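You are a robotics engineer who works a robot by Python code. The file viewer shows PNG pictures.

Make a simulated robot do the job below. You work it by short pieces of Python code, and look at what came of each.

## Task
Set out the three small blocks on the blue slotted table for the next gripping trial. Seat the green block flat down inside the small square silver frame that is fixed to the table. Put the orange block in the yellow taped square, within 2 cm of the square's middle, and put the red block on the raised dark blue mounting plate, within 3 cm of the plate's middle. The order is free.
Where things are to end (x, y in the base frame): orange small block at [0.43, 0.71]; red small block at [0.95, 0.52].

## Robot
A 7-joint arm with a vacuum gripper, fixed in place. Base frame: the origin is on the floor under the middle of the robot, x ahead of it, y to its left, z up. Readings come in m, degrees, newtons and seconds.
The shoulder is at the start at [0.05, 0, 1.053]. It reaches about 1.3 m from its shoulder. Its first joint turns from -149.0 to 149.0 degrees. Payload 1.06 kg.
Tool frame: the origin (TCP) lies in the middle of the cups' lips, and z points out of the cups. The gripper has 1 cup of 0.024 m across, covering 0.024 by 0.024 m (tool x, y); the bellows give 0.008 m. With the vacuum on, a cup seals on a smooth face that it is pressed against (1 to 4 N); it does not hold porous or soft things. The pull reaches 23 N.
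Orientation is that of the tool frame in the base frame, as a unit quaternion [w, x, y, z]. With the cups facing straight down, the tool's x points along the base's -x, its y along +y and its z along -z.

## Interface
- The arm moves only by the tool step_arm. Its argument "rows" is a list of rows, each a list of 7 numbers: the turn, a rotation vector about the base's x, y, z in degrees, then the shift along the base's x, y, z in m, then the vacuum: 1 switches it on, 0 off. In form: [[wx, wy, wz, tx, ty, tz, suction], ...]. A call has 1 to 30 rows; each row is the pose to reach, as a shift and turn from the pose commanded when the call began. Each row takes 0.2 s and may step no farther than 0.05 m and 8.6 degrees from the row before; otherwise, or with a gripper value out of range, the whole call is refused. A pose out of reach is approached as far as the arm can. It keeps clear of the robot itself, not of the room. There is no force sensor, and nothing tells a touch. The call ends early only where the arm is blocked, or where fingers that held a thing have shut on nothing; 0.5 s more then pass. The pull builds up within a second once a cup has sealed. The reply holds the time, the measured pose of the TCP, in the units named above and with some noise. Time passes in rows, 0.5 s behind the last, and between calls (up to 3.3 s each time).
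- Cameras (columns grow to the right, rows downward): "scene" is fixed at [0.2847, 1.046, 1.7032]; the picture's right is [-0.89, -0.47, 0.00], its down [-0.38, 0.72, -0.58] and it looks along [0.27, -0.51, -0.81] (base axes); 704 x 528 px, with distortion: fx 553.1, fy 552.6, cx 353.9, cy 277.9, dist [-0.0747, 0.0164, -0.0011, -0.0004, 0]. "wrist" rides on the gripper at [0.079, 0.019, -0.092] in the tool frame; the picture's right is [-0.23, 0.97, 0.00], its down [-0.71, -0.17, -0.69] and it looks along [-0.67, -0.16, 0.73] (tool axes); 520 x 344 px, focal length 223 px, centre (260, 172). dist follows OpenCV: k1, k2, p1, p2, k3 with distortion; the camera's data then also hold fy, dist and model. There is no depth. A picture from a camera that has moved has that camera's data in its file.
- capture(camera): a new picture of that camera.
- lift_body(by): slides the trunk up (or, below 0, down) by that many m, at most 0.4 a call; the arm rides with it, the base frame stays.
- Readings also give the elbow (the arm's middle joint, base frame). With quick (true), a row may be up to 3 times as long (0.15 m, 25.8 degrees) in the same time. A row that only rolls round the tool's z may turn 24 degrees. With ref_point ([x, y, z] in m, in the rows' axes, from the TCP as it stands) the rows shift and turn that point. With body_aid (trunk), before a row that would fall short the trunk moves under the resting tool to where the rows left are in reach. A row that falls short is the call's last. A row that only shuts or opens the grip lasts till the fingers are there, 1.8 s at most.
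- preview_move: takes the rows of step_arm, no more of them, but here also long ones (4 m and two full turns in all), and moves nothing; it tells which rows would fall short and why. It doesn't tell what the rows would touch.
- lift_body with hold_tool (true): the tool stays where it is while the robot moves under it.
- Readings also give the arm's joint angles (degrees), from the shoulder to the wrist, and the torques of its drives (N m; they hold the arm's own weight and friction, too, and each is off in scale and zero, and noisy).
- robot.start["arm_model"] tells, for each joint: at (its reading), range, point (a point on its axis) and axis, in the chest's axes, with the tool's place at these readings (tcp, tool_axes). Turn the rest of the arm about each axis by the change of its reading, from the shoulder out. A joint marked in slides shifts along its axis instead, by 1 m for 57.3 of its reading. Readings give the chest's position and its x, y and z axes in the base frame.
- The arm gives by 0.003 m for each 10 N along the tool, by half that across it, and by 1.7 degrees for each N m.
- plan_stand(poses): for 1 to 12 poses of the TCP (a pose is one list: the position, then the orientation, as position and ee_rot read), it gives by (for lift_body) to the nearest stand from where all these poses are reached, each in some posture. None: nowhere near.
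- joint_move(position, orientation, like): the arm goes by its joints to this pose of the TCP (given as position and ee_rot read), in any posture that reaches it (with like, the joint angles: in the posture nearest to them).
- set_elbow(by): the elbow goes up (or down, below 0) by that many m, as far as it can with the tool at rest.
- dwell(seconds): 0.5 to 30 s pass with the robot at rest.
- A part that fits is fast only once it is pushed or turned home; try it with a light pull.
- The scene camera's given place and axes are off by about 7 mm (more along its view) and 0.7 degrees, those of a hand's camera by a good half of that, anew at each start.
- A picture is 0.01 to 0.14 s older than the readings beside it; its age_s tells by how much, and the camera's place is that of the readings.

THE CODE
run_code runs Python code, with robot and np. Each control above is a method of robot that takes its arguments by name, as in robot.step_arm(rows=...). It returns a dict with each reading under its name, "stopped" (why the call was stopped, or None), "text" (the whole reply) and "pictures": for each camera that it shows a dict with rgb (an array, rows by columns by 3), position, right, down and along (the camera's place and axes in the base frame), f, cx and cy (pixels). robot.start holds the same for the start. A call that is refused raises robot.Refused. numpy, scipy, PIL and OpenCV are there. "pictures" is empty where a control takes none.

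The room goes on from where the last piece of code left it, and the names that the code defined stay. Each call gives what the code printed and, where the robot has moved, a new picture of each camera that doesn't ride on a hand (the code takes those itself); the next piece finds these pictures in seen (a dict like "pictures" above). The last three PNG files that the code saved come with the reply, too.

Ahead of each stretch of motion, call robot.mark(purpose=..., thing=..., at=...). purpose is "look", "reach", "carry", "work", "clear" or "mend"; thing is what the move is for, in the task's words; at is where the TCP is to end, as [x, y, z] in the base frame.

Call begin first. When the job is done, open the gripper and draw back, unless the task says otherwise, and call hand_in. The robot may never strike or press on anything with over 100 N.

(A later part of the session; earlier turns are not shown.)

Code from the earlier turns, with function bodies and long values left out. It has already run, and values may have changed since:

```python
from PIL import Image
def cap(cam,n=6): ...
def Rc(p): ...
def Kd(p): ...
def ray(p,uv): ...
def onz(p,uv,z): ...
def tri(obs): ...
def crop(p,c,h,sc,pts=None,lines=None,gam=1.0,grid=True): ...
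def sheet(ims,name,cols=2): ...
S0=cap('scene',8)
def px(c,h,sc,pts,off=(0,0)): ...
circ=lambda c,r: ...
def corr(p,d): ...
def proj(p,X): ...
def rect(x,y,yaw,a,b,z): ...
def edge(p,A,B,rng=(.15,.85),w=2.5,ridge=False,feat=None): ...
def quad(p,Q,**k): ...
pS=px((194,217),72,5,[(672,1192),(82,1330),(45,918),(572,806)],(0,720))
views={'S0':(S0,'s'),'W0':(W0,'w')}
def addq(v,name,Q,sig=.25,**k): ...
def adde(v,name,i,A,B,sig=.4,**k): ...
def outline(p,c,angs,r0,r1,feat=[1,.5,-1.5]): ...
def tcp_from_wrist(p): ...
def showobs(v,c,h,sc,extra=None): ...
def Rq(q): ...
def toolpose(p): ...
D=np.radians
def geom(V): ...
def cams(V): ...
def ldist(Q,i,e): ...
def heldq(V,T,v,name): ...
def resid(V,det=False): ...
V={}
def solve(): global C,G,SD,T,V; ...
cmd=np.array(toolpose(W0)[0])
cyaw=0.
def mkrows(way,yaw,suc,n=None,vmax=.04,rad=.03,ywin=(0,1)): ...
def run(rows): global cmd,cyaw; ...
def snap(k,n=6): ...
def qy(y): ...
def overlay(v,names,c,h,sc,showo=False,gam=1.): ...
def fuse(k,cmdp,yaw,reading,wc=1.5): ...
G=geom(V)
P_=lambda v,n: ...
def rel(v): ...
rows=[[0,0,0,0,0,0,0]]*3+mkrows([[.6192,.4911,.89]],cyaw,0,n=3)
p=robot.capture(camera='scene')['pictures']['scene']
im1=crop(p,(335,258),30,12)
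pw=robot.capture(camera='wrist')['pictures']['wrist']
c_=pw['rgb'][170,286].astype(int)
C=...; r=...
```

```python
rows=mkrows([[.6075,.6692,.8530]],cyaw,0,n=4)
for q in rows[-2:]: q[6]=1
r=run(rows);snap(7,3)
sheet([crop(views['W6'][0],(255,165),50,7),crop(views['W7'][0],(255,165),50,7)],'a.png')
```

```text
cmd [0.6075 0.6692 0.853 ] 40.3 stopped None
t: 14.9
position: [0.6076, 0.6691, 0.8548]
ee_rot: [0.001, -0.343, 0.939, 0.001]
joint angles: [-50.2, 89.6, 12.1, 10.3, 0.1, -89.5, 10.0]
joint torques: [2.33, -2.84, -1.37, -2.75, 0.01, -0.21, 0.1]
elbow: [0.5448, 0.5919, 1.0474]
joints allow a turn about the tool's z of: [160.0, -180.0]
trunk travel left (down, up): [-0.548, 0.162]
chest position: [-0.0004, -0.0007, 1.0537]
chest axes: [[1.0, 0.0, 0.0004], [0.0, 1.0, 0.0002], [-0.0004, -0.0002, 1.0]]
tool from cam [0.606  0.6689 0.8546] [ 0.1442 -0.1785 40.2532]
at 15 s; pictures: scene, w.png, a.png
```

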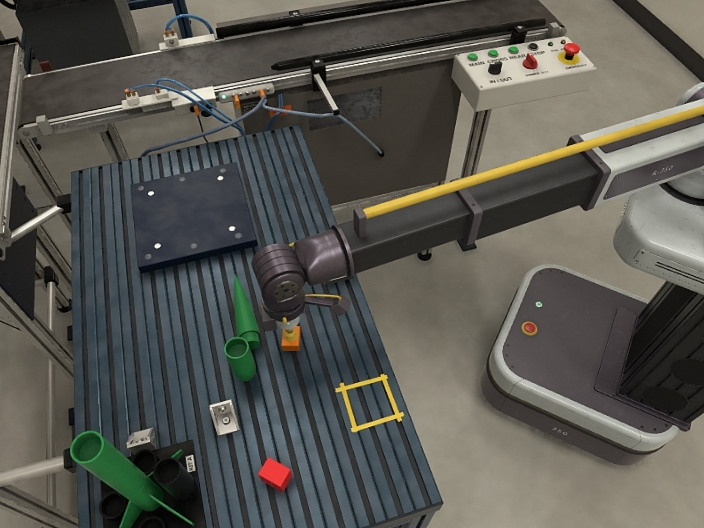

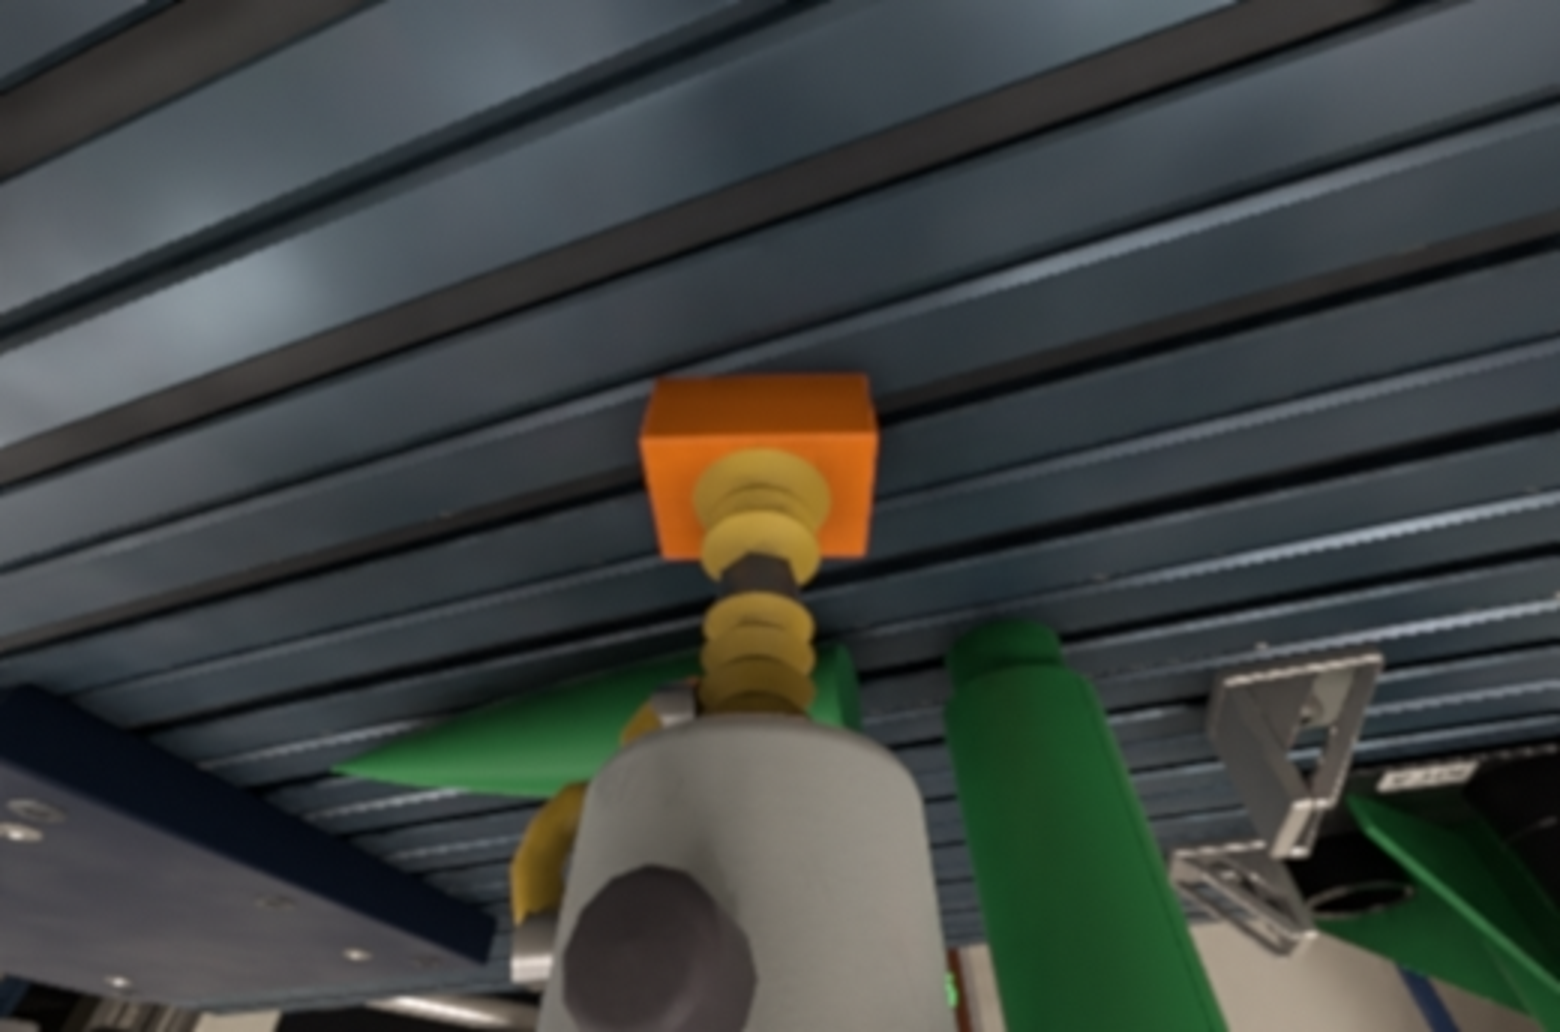

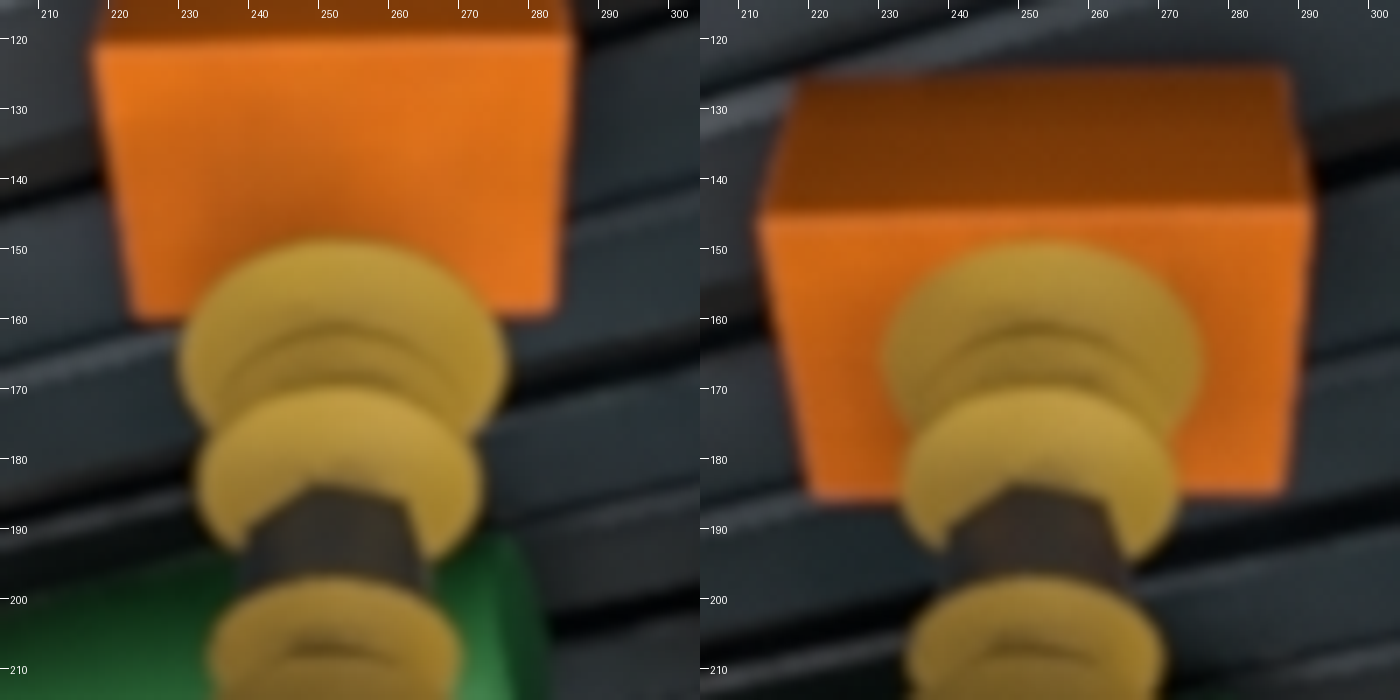

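```python
robot.mark(purpose='carry',thing='orange block',at=[.4303,.7085,.8542])
def land(way,yaw,suc,zend,steps,**k):
    rows=mkrows(way,yaw,suc,**k)
    last=rows[-1];z0=way[-1][2]
    for f_ in steps:
        q=list(last);q[5]=last[5]+(zend-z0)*f_;rows.append(q)
    return rows
rows=land([[cmd[0],cmd[1],.905],[.4303,.7085,.905],[.4303,.7085,.860]],cyaw,1,.8545,[.65,1],rad=.035,vmax=.036)
r=run(rows);snap(8,3);fuse(8,cmd,40.2,r['position']);C,T=cams(V)
```

```text
cmd [0.4303 0.7085 0.8545] 40.3 stopped None
t: 17.9
position: [0.431, 0.7091, 0.8541]
ee_rot: [0.0, -0.343, 0.939, 0.001]
joint angles: [-61.7, 89.6, 10.1, 8.4, 0.0, -89.6, 21.6]
joint torques: [-0.38, 2.06, -0.04, -1.32, 0.15, -0.08, 0.3]
elbow: [0.383, 0.6216, 1.049]
joints allow a turn about the tool's z of: [150.0, -190.0]
trunk travel left (down, up): [-0.548, 0.162]
chest position: [-0.0001, -0.0005, 1.0536]
chest axes: [[1.0, 0.0, 0.0], [0.0, 1.0, 0.0], [0.0, 0.0, 1.0]]
tool from cam [0.4297 0.7092 0.8549] [ 0.1166 -0.0529 40.2491]
fused [0.4303 0.7089 0.8545]
Traceback (most recent call last):
  File "code21", line 10, in <module>
    r=run(rows);snap(8,3);fuse(8,cmd,40.2,r['position']);C,T=cams(V)
                                                             ~~~~^^^
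  File "code6", line 29, in cams
    q=corr(p,V['n'+n]);T[n]=toolpose(q);C[n]=corr(q,V['cw'])
             ~^^^^^^^
KeyError: 'nW7'
at 18 s; pictures: scene, w.png
```

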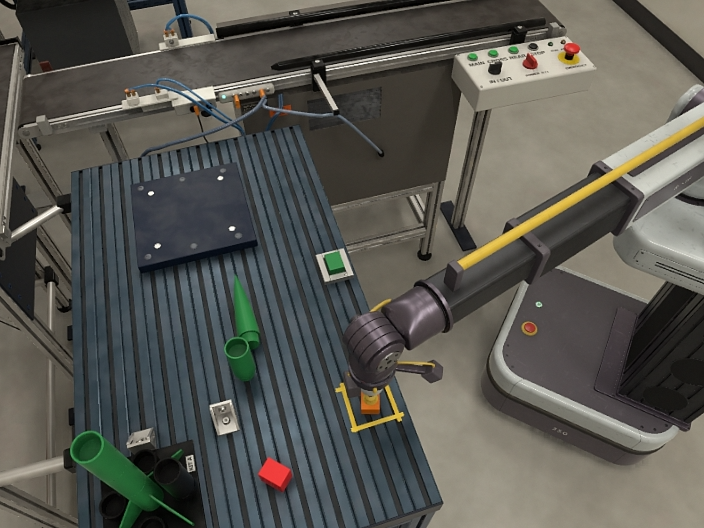

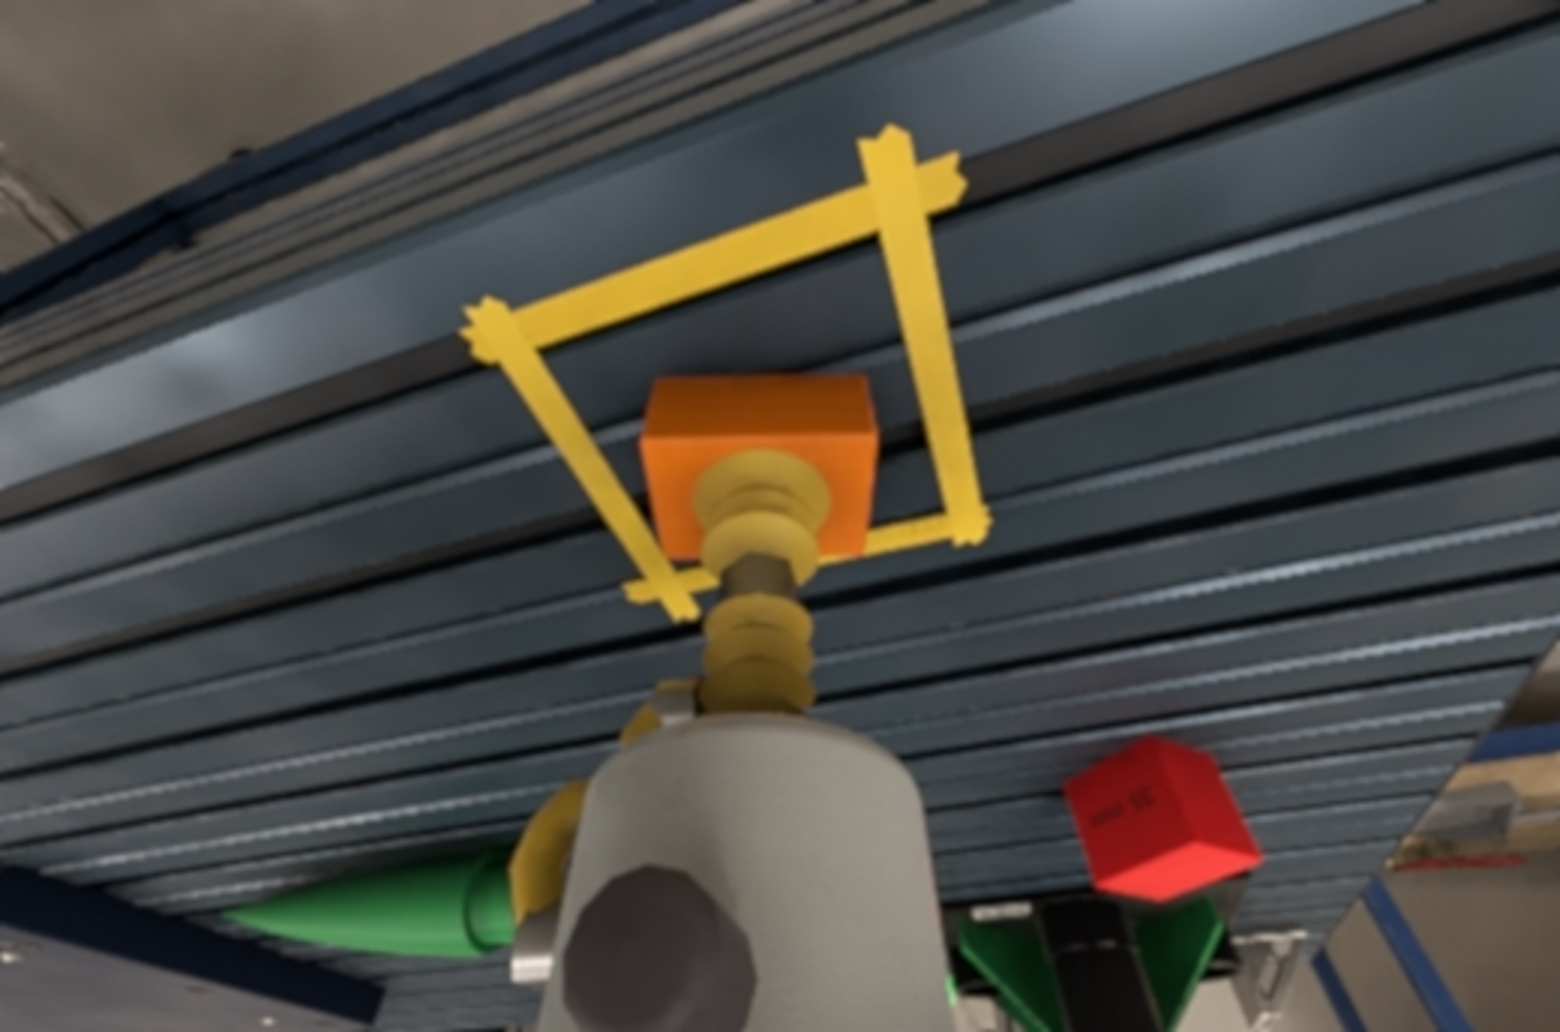

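```python
V['nW7']=np.zeros(6)
robot.mark(purpose='clear',thing='orange block',at=[.4303,.7085,.885])
r=run([[0,0,0,0,0,0,0]]*3+mkrows([[.4303,.7085,.885]],cyaw,0,n=3))
pw=robot.capture(camera='wrist')['pictures']['wrist'];c_=pw['rgb'][175,283].astype(int);print(c_)
if c_[0]<150:
    robot.mark(purpose='reach',thing='red block',at=[.501,.8874,.869])
    r=run(mkrows([[.442,.738,.925],[.501,.8872,.925],[.501,.8872,.892]],cyaw,0,rad=.04));snap(9);fuse(9,cmd,40.2,r['position']);C,T=cams(V)
    sheet([overlay('W9',['r','rb'],(255,140),60,6)],'a.png',1)
```

```text
cmd [0.4303 0.7085 0.885 ] 40.3 stopped None
t: 19.9
position: [0.4295, 0.7081, 0.8841]
ee_rot: [0.0, -0.343, 0.939, 0.0]
joint angles: [-61.8, 91.7, 10.1, 8.4, 0.0, -91.7, 21.6]
joint torques: [-0.08, 23.28, 1.33, -1.44, 0.19, -0.22, 0.22]
elbow: [0.3836, 0.6187, 1.0712]
joints allow a turn about the tool's z of: [150.0, -190.0]
trunk travel left (down, up): [-0.548, 0.162]
chest position: [-0.0001, -0.0003, 1.0536]
chest axes: [[1.0, 0.0, 0.0], [0.0, 1.0, -0.0002], [0.0, 0.0002, 1.0]]
[55 59 64]
cmd [0.501  0.8872 0.892 ] 40.3 stopped None
t: 22.4
position: [0.5011, 0.8863, 0.8906]
ee_rot: [0.0, -0.343, 0.939, 0.0]
joint angles: [-63.0, 91.8, 15.6, 13.9, 0.0, -91.7, 22.8]
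joint torques: [0.12, 28.87, 1.07, -0.96, 0.2, -0.05, 0.16]
elbow: [0.4545, 0.7991, 1.0807]
joints allow a turn about the tool's z of: [150.0, -190.0]
trunk travel left (down, up): [-0.548, 0.162]
chest position: [-0.0001, -0.0003, 1.0536]
chest axes: [[1.0, 0.0, 0.0], [0.0, 1.0, -0.0002], [0.0, 0.0002, 1.0]]
tool from cam [0.5006 0.8872 0.8903] [ 0.1021 -0.0132 40.2237]
fused [0.5009 0.8869 0.8911]
at 22 s; pictures: scene, w.png, a.png
```

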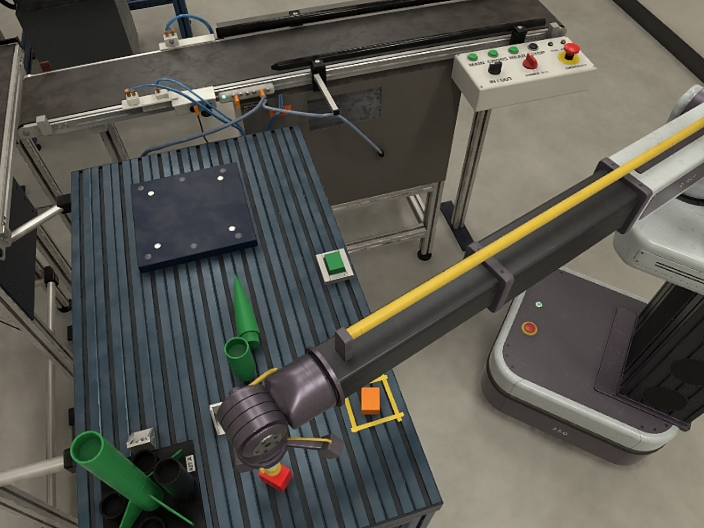

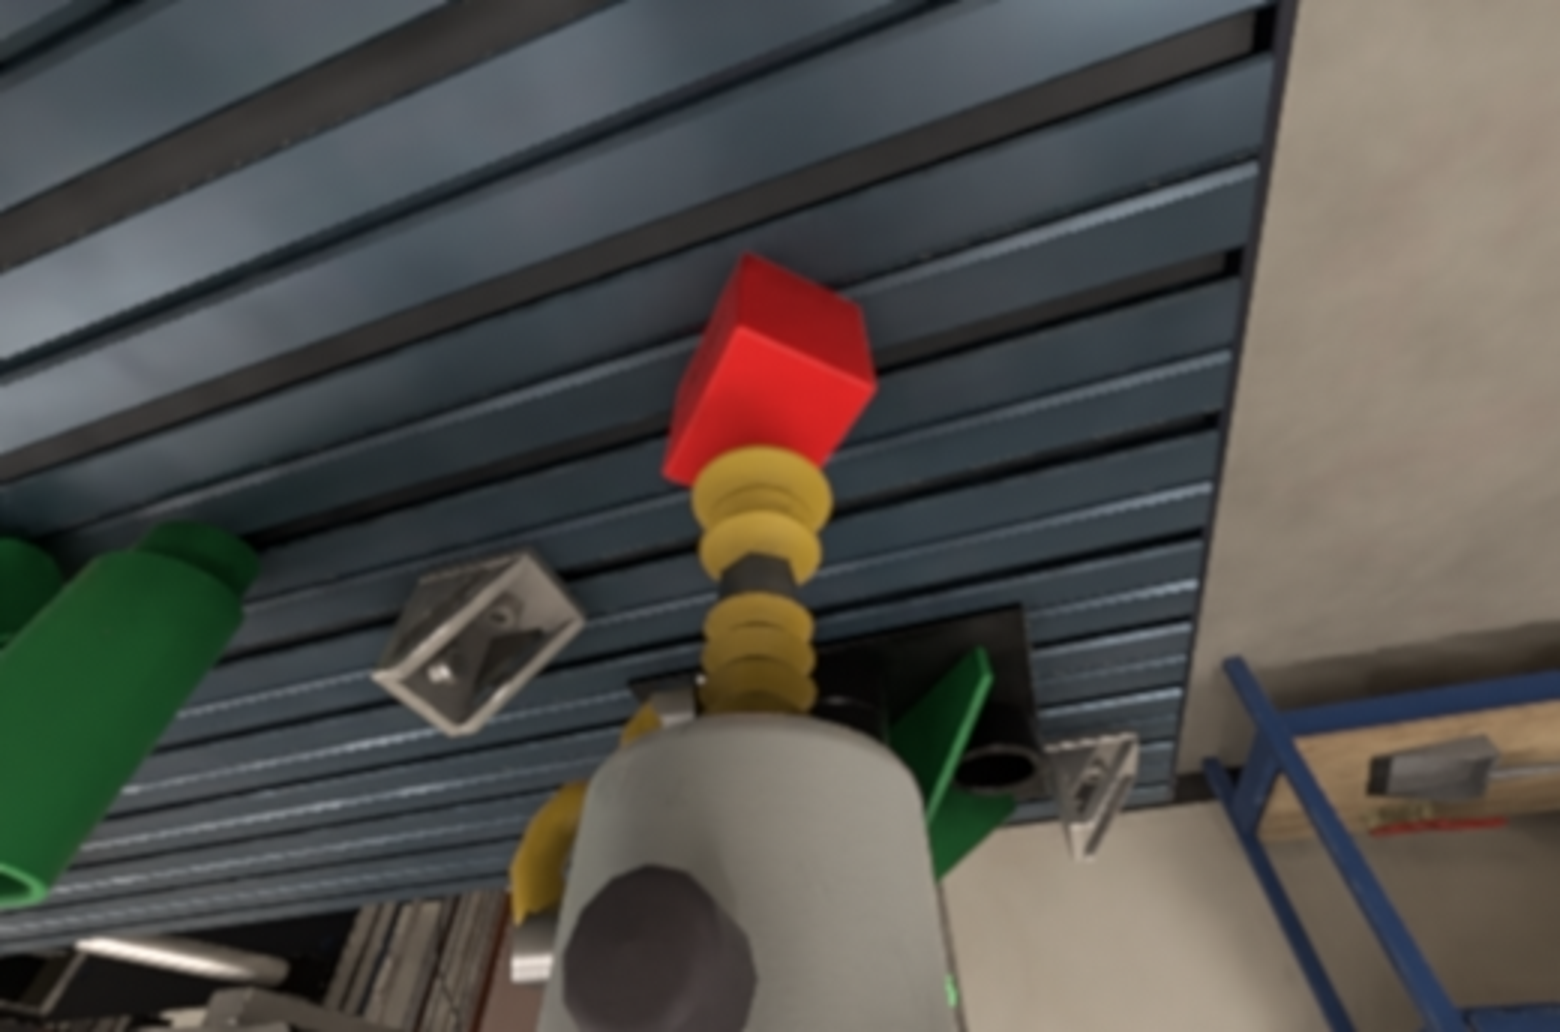

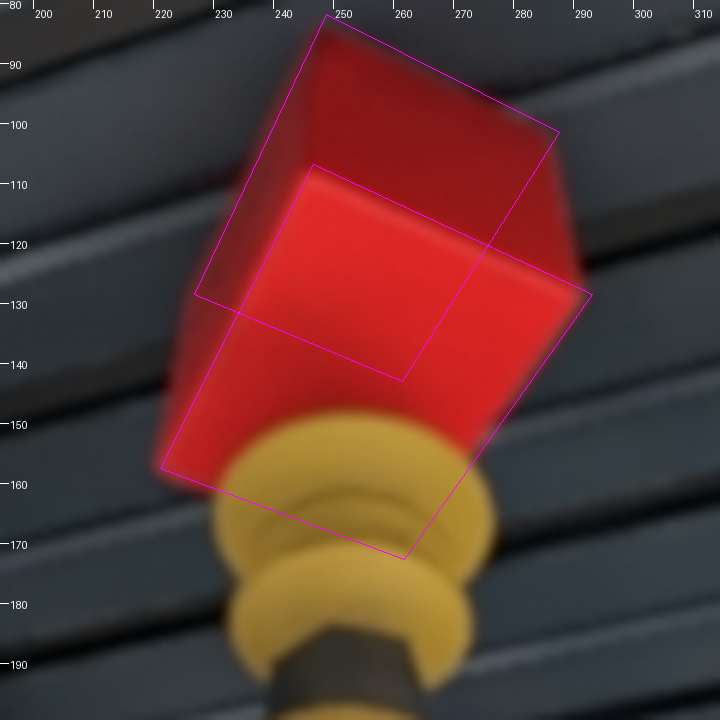

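```python
rows=mkrows([[.5015,.8872,.8686]],cyaw,0,n=4)
for q in rows[-2:]: q[6]=1
r=run(rows);snap(10,3);V['nW10']=np.zeros(6)
# plate corners and bright screws from several views
print(tri([(C['S0'],pS[0]),(C['W6'],np.array((40,671))/3-.5),(C['W3'],np.array((655,658))/3-.5)]))
sc=px((194,217),72,5,[(550,1137),(177,1224),(144,961),(491,885)],(0,720))
print(tri([(C['S0'],sc[0]),(C['W6'],np.array((72,762))/3-.5),(C['W3'],np.array((609,728))/3-.5)]))
print(tri([(C['S0'],sc[1]),(C['W6'],np.array((375,899))/3-.5)]))
print(tri([(C['S0'],sc[2]),(C['W6'],np.array((148,931))/3-.5)]))
print(tri([(C['S0'],sc[3]),(C['W3'],np.array((352,776))/3-.5),(C['W4'],np.array((297,890))/3-.5)]))
rows=mkrows([[cmd[0],cmd[1],1.015],[.80,.641,1.015],[.9485,.518,.97],[.9485,.518,.91]],cyaw,1,rad=.09,vmax=.047)
print(len(rows),robot.preview_move(rows=rows)['text']);print((np.array(rows)[:,3:6]+cmd).round(3))
```

```text
cmd [0.5015 0.8872 0.8686] 40.3 stopped None
t: 23.6
position: [0.5017, 0.8879, 0.8699]
ee_rot: [0.001, -0.343, 0.939, 0.0]
joint angles: [-63.0, 90.5, 15.6, 14.0, 0.0, -90.5, 22.9]
joint torques: [0.39, 0.39, -0.39, -2.13, 0.08, -0.07, 0.17]
elbow: [0.4552, 0.7964, 1.0619]
joints allow a turn about the tool's z of: [150.0, -190.0]
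trunk travel left (down, up): [-0.548, 0.162]
chest position: [-0.0003, -0.0007, 1.0537]
chest axes: [[1.0, 0.0, 0.0002], [0.0, 1.0, 0.0002], [-0.0002, -0.0002, 1.0]]
tool from cam [0.5001 0.8877 0.8695] [ 0.0739  0.0249 40.2794]
(array([0.7815, 0.5171, 0.856 ]), [array([0.2, 0.3]), array([ 0.5, -1.3]), array([-0.4,  1.3])])
(array([0.8412, 0.5165, 0.8577]), [array([ 0. , -0.3]), array([ 0.5, -1.1]), array([0.2, 0.6])])
(array([0.9464, 0.6228, 0.8581]), [array([ 0.2, -0.5]), array([ 0.7, -0.3])])
(array([1.0512, 0.5183, 0.8595]), [array([ 0.2, -0.3]), array([ 0.6, -0.2])])
(array([0.9476, 0.4107, 0.8576]), [array([ 0.1, -0.3]), array([0.1, 0. ]), array([ 0.4, -0.3])])
25 every row is in reach
[[0.501 0.887 0.872]
 [0.501 0.887 0.88 ]
 [0.501 0.887 0.895]
 [0.501 0.887 0.915]
 [0.501 0.887 0.94 ]
 [0.505 0.885 0.969]
 [0.519 0.872 0.997]
 [0.546 0.851 1.012]
 [0.578 0.824 1.015]
 [0.611 0.797 1.015]
 [0.646 0.768 1.015]
 [0.682 0.738 1.015]
 [0.718 0.708 1.015]
 [0.754 0.679 1.014]
 [0.789 0.65  1.011]
 [0.822 0.622 1.006]
 [0.853 0.597 0.999]
 [0.882 0.573 0.99 ]
 [0.907 0.552 0.981]
 [0.929 0.534 0.97 ]
 [0.944 0.522 0.955]
 [0.948 0.518 0.936]
 [0.948 0.518 0.922]
 [0.948 0.518 0.913]
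 [0.948 0.518 0.91 ]]
at 24 s; pictures: scene, w.png
```

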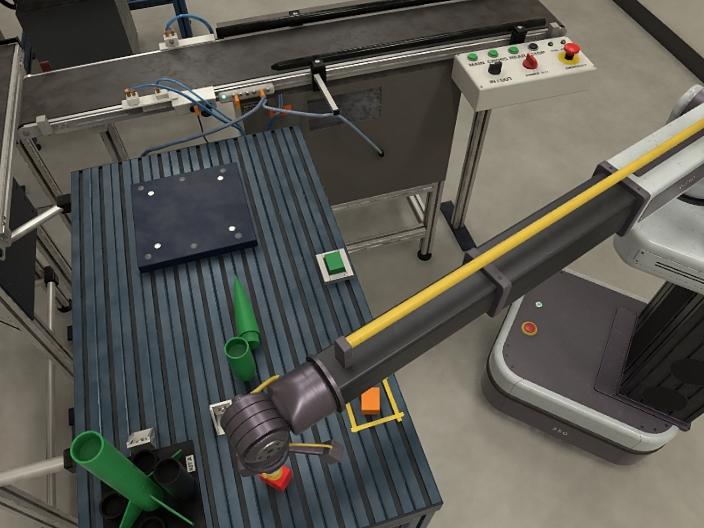

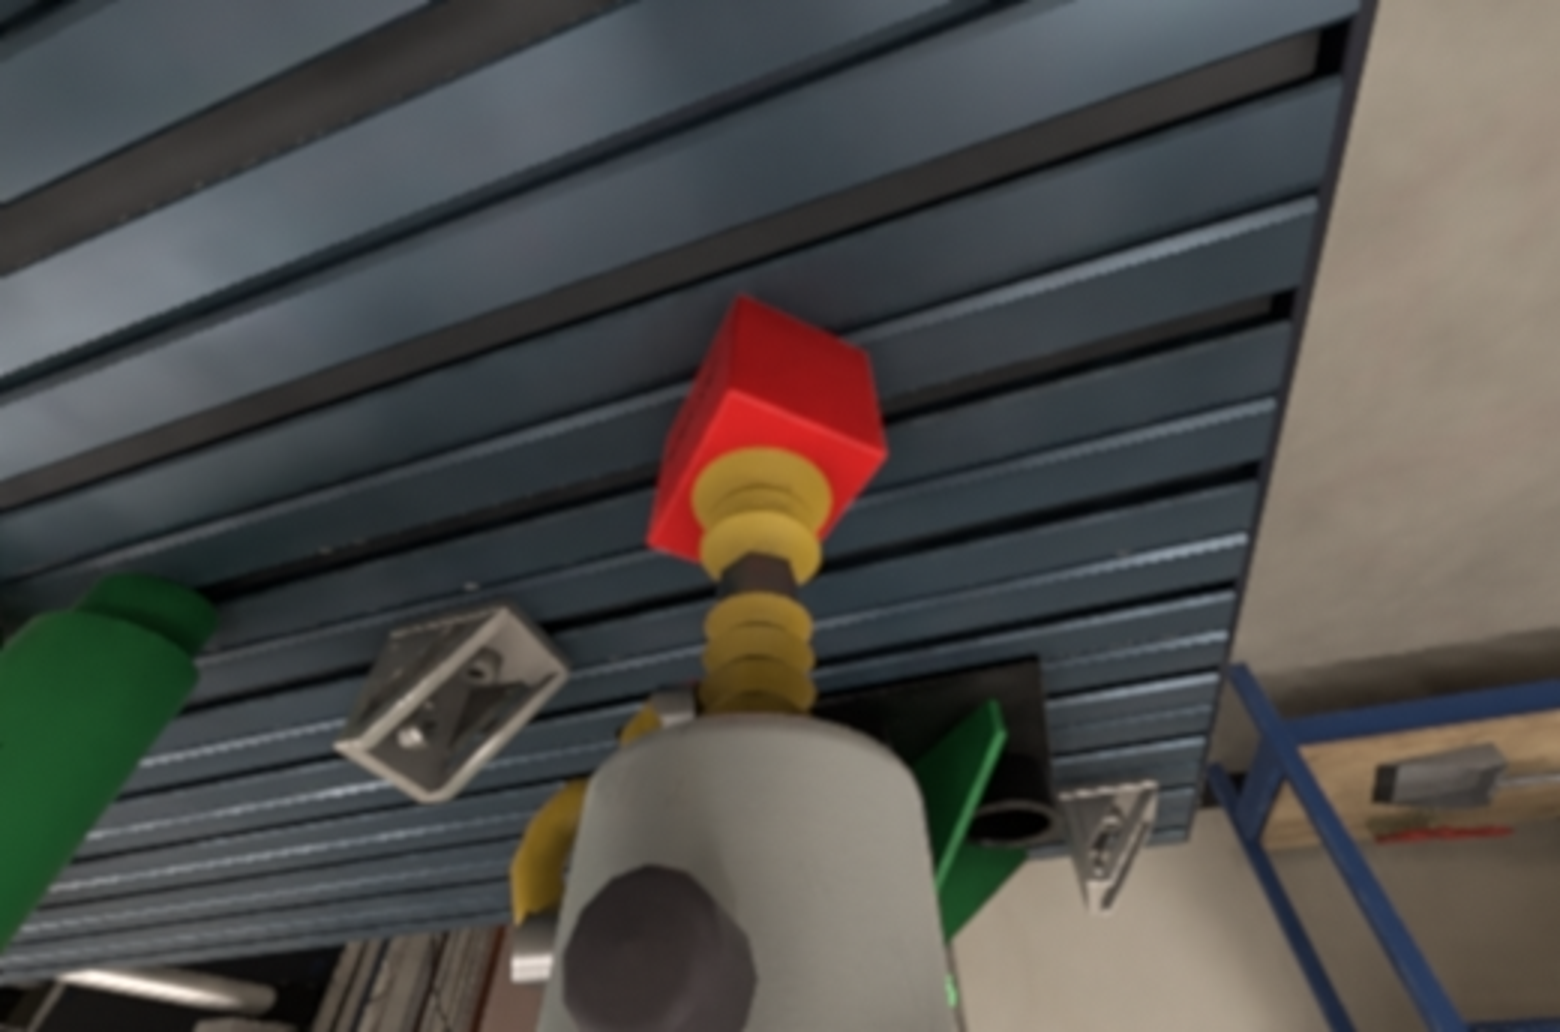

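```python
robot.mark(purpose='carry',thing='red block',at=[.9485,.518,.890])
rows=mkrows([[cmd[0],cmd[1],1.015],[.80,.641,1.015],[.9485,.518,.97],[.9485,.518,.902]],cyaw,1,rad=.09,vmax=.047)
r=run(rows);snap(11,5);fuse(11,cmd-[0,0,.0012],40.2,r['position']);C,T=cams(V)
sheet([overlay('W11',['p','pb'],(260,172),260,3,gam=.6)],'a.png',1)
```

```text
cmd [0.9485 0.518  0.902 ] 40.3 stopped None
t: 29.1
position: [0.948, 0.5172, 0.8999]
ee_rot: [0.0, -0.343, 0.939, 0.0]
joint angles: [-29.9, 92.2, 16.6, 15.3, 0.0, -92.2, -10.2]
joint torques: [0.97, 5.68, 0.69, -1.36, 0.13, -0.09, 0.19]
elbow: [0.8624, 0.468, 1.0903]
joints allow a turn about the tool's z of: [180.0, -160.0]
trunk travel left (down, up): [-0.548, 0.162]
chest position: [-0.0001, -0.0004, 1.0536]
chest axes: [[1.0, 0.0, 0.0], [0.0, 1.0, -0.0001], [0.0, 0.0001, 1.0]]
tool from cam [0.9471 0.5179 0.9013] [ 0.0978 -0.1189 40.2182]
fused [0.948  0.5177 0.9007]
at 29 s; pictures: scene, w.png, a.png
```

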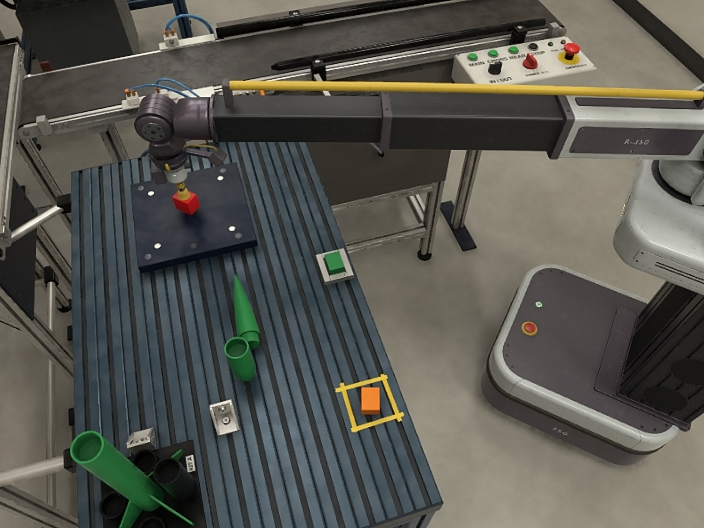

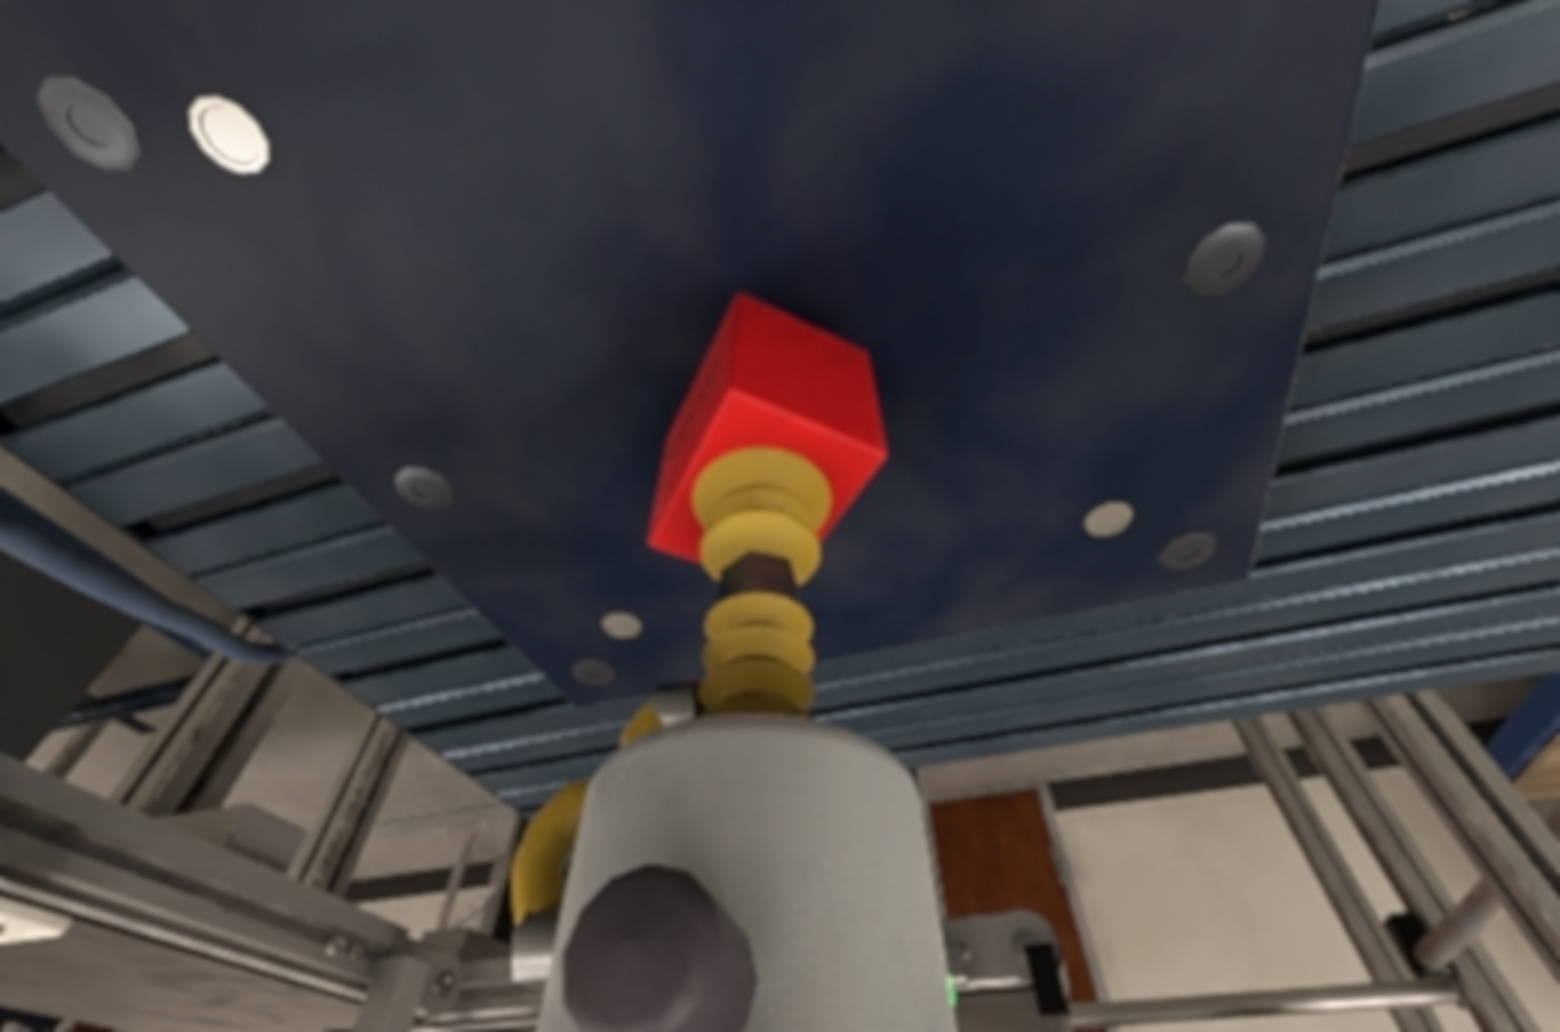

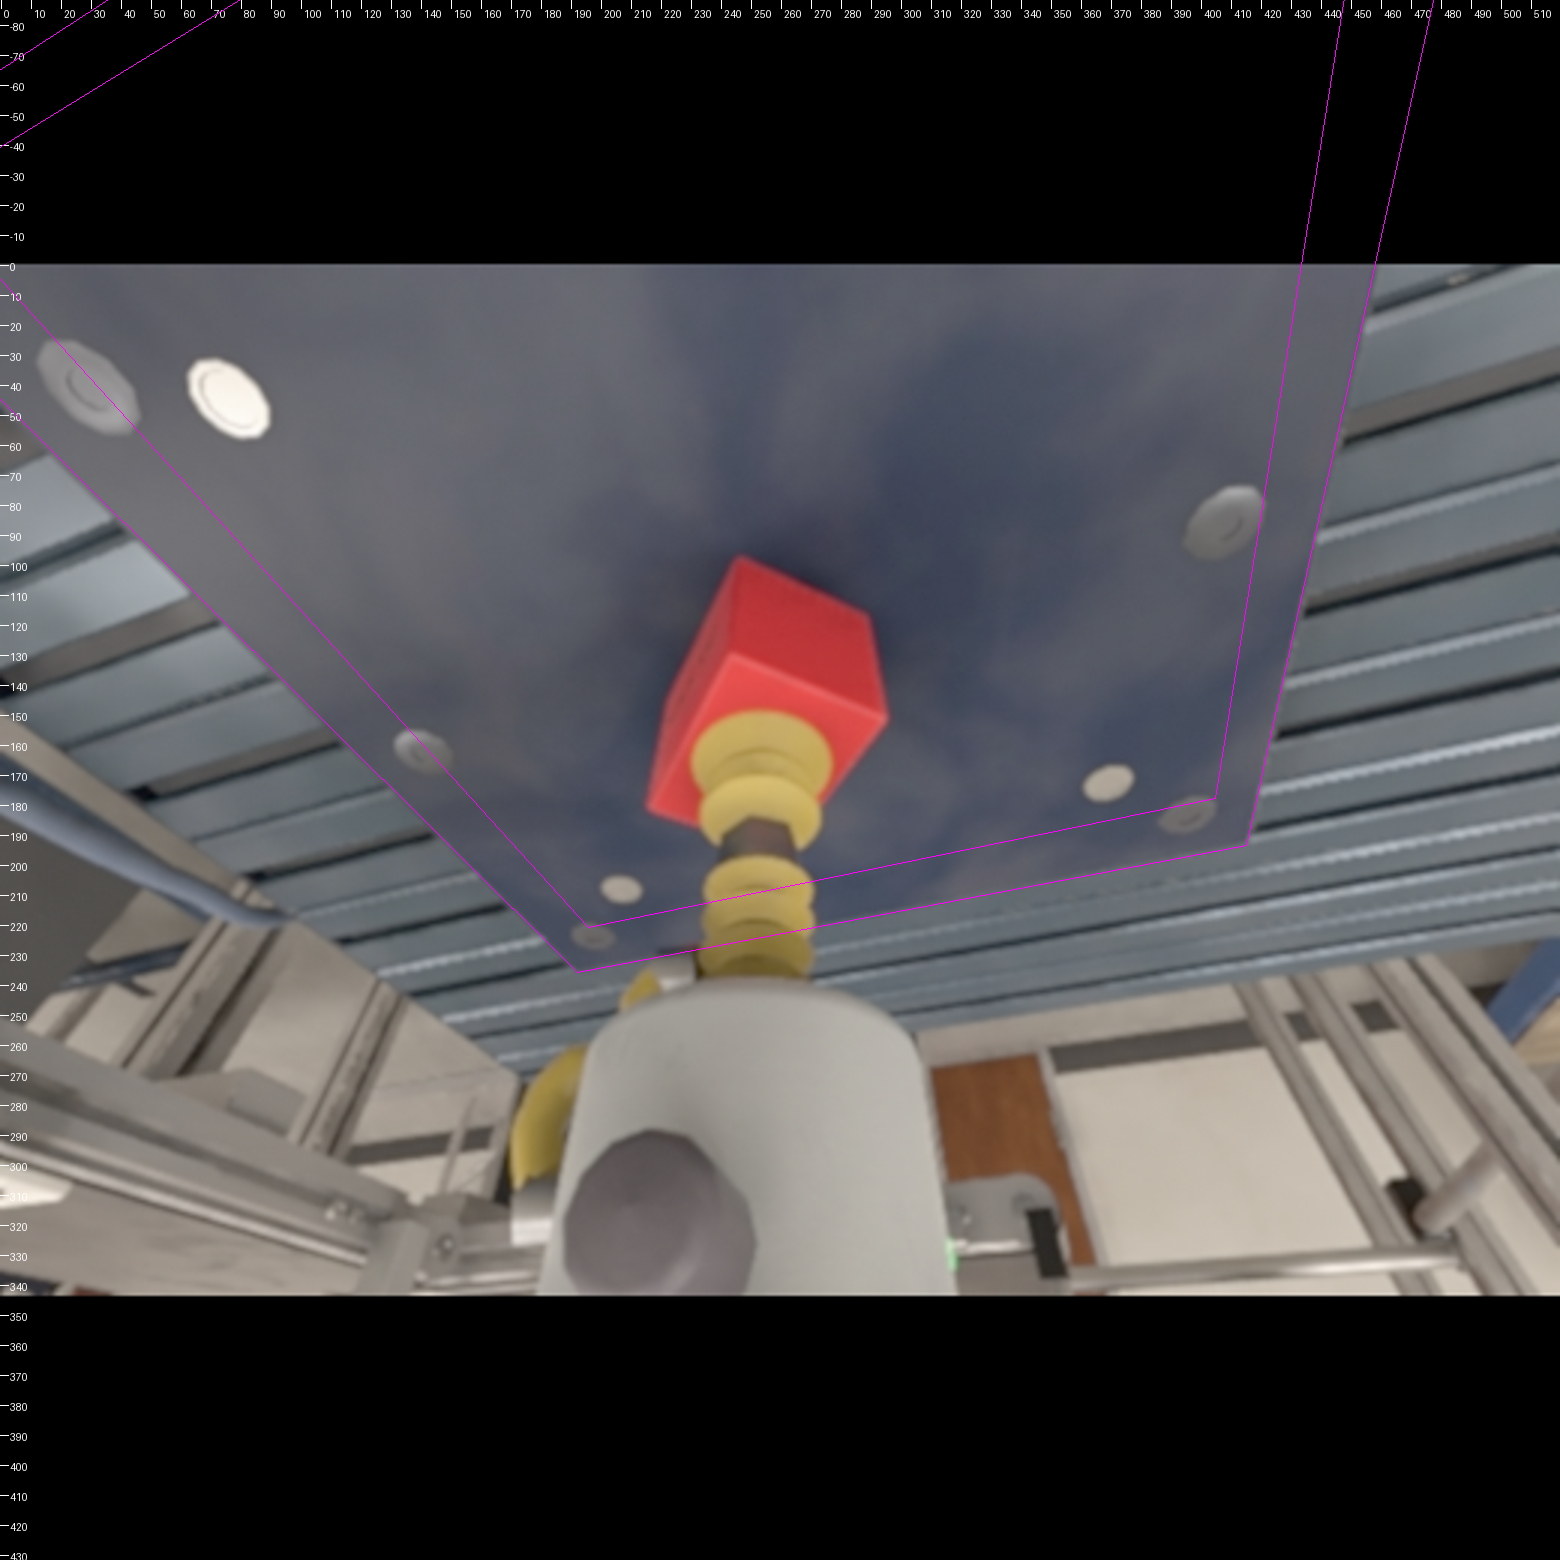

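```python
r=run(mkrows([[.9485,.518,.8898]],cyaw,1,n=3));snap(12,3);V['nW12']=np.zeros(6)
```

```text
cmd [0.9485 0.518  0.8898] 40.3 stopped None
t: 29.9
position: [0.9481, 0.5166, 0.8924]
ee_rot: [0.001, -0.343, 0.939, 0.0]
joint angles: [-29.9, 91.7, 16.6, 15.3, 0.0, -91.6, -10.2]
joint torques: [0.48, 1.14, -0.12, -1.81, 0.16, -0.19, 0.24]
elbow: [0.8586, 0.4715, 1.0828]
joints allow a turn about the tool's z of: [180.0, -160.0]
trunk travel left (down, up): [-0.548, 0.162]
chest position: [-0.0004, -0.0006, 1.0537]
chest axes: [[1.0, 0.0, 0.0004], [0.0, 1.0, 0.0001], [-0.0004, -0.0001, 1.0]]
tool from cam [0.9477 0.5181 0.8921] [ 0.0935 -0.1134 40.1184]
at 30 s; pictures: scene, w.png
```

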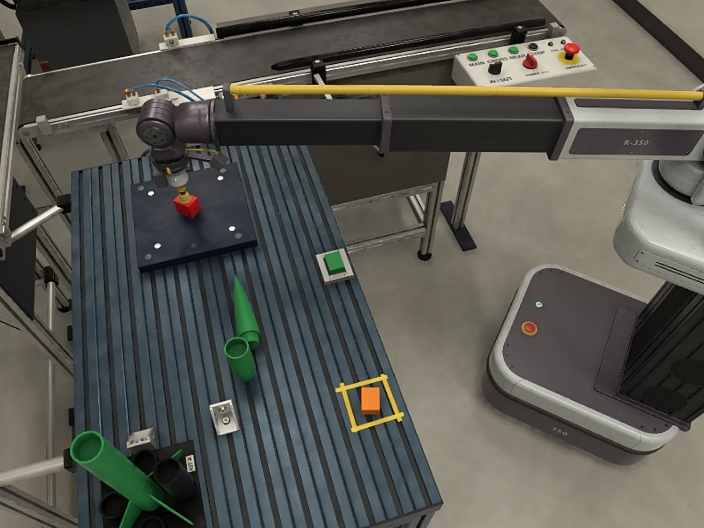

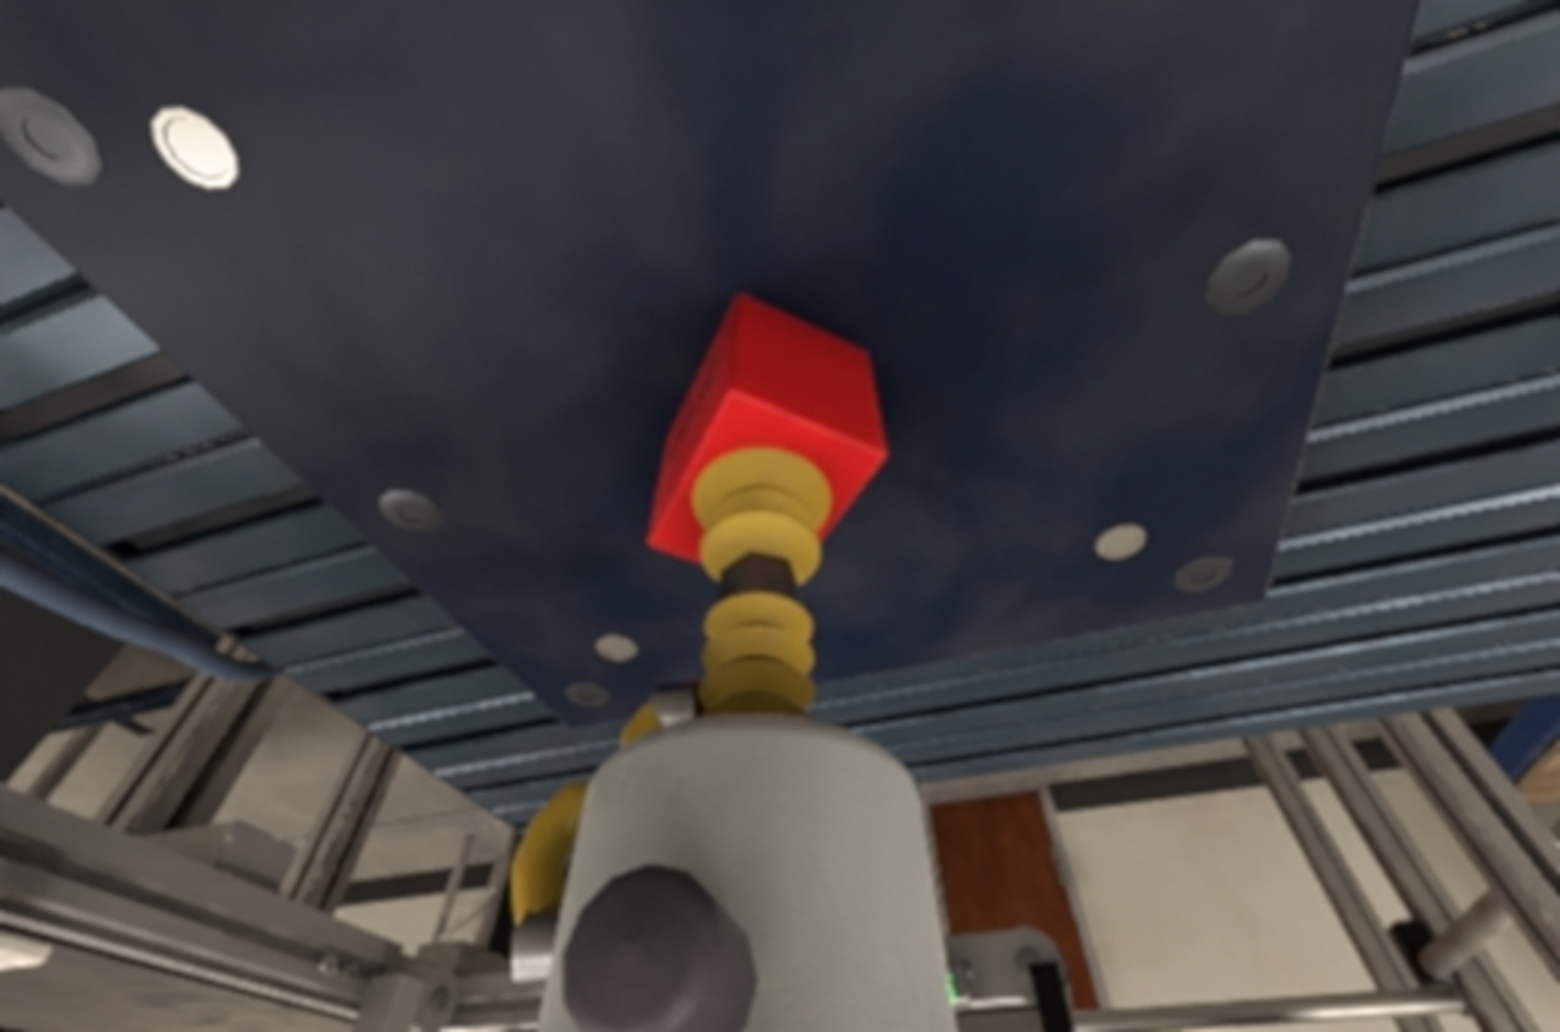

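```python
robot.mark(purpose='clear',thing='red block',at=[.89,.485,1.02])
r=run([[0,0,0,0,0,0,0]]*3+mkrows([[.9485,.518,.96],[.89,.485,1.02]],cyaw,0,rad=.04));snap(13,6);fuse(13,cmd,40.2,r['position']);C,T=cams(V)
G['G']=rect(V['f'][0],V['f'][1],D(45.1),.03,.04,.8594);G['O']=rect(.4303,.7087,V['o'][2],.03,.04,.8545);G['R']=rect(.948,.5177,0,.04,.03,.892)
sheet([overlay('S13',['G','fo'],(335,264),25,12),overlay('S13',['O','t'],(370,403),37,8),overlay('S13',['R','p'],(194,214),75,4),overlay('W13',['R'],proj(C['W13'],G['R']).mean(0),37,8)],'a.png')
Image.fromarray(np.clip(abs(views['S13'][0]['rgb']-S0['rgb'])*3,0,255).astype(np.uint8)).save('d.png')
```

```text
cmd [0.89  0.485 1.02 ] 40.3 stopped None
t: 32.8
position: [0.8893, 0.4827, 1.0198]
ee_rot: [0.001, -0.343, 0.939, 0.0]
joint angles: [-29.9, 99.4, 15.0, 13.7, 0.0, -99.2, -10.2]
joint torques: [0.18, 28.55, 5.44, 2.69, 0.06, -0.31, 0.12]
elbow: [0.8038, 0.4347, 1.1969]
joints allow a turn about the tool's z of: [180.0, -160.0]
trunk travel left (down, up): [-0.548, 0.162]
chest position: [-0.0001, -0.0004, 1.0536]
chest axes: [[1.0, 0.0, 0.0], [0.0, 1.0, -0.0001], [0.0, 0.0001, 1.0]]
tool from cam [0.8888 0.4843 1.02  ] [ 0.0835 -0.1423 40.288 ]
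fused [0.8895 0.4841 1.0199]
at 33 s; pictures: scene, w.png, a.png, d.png
```

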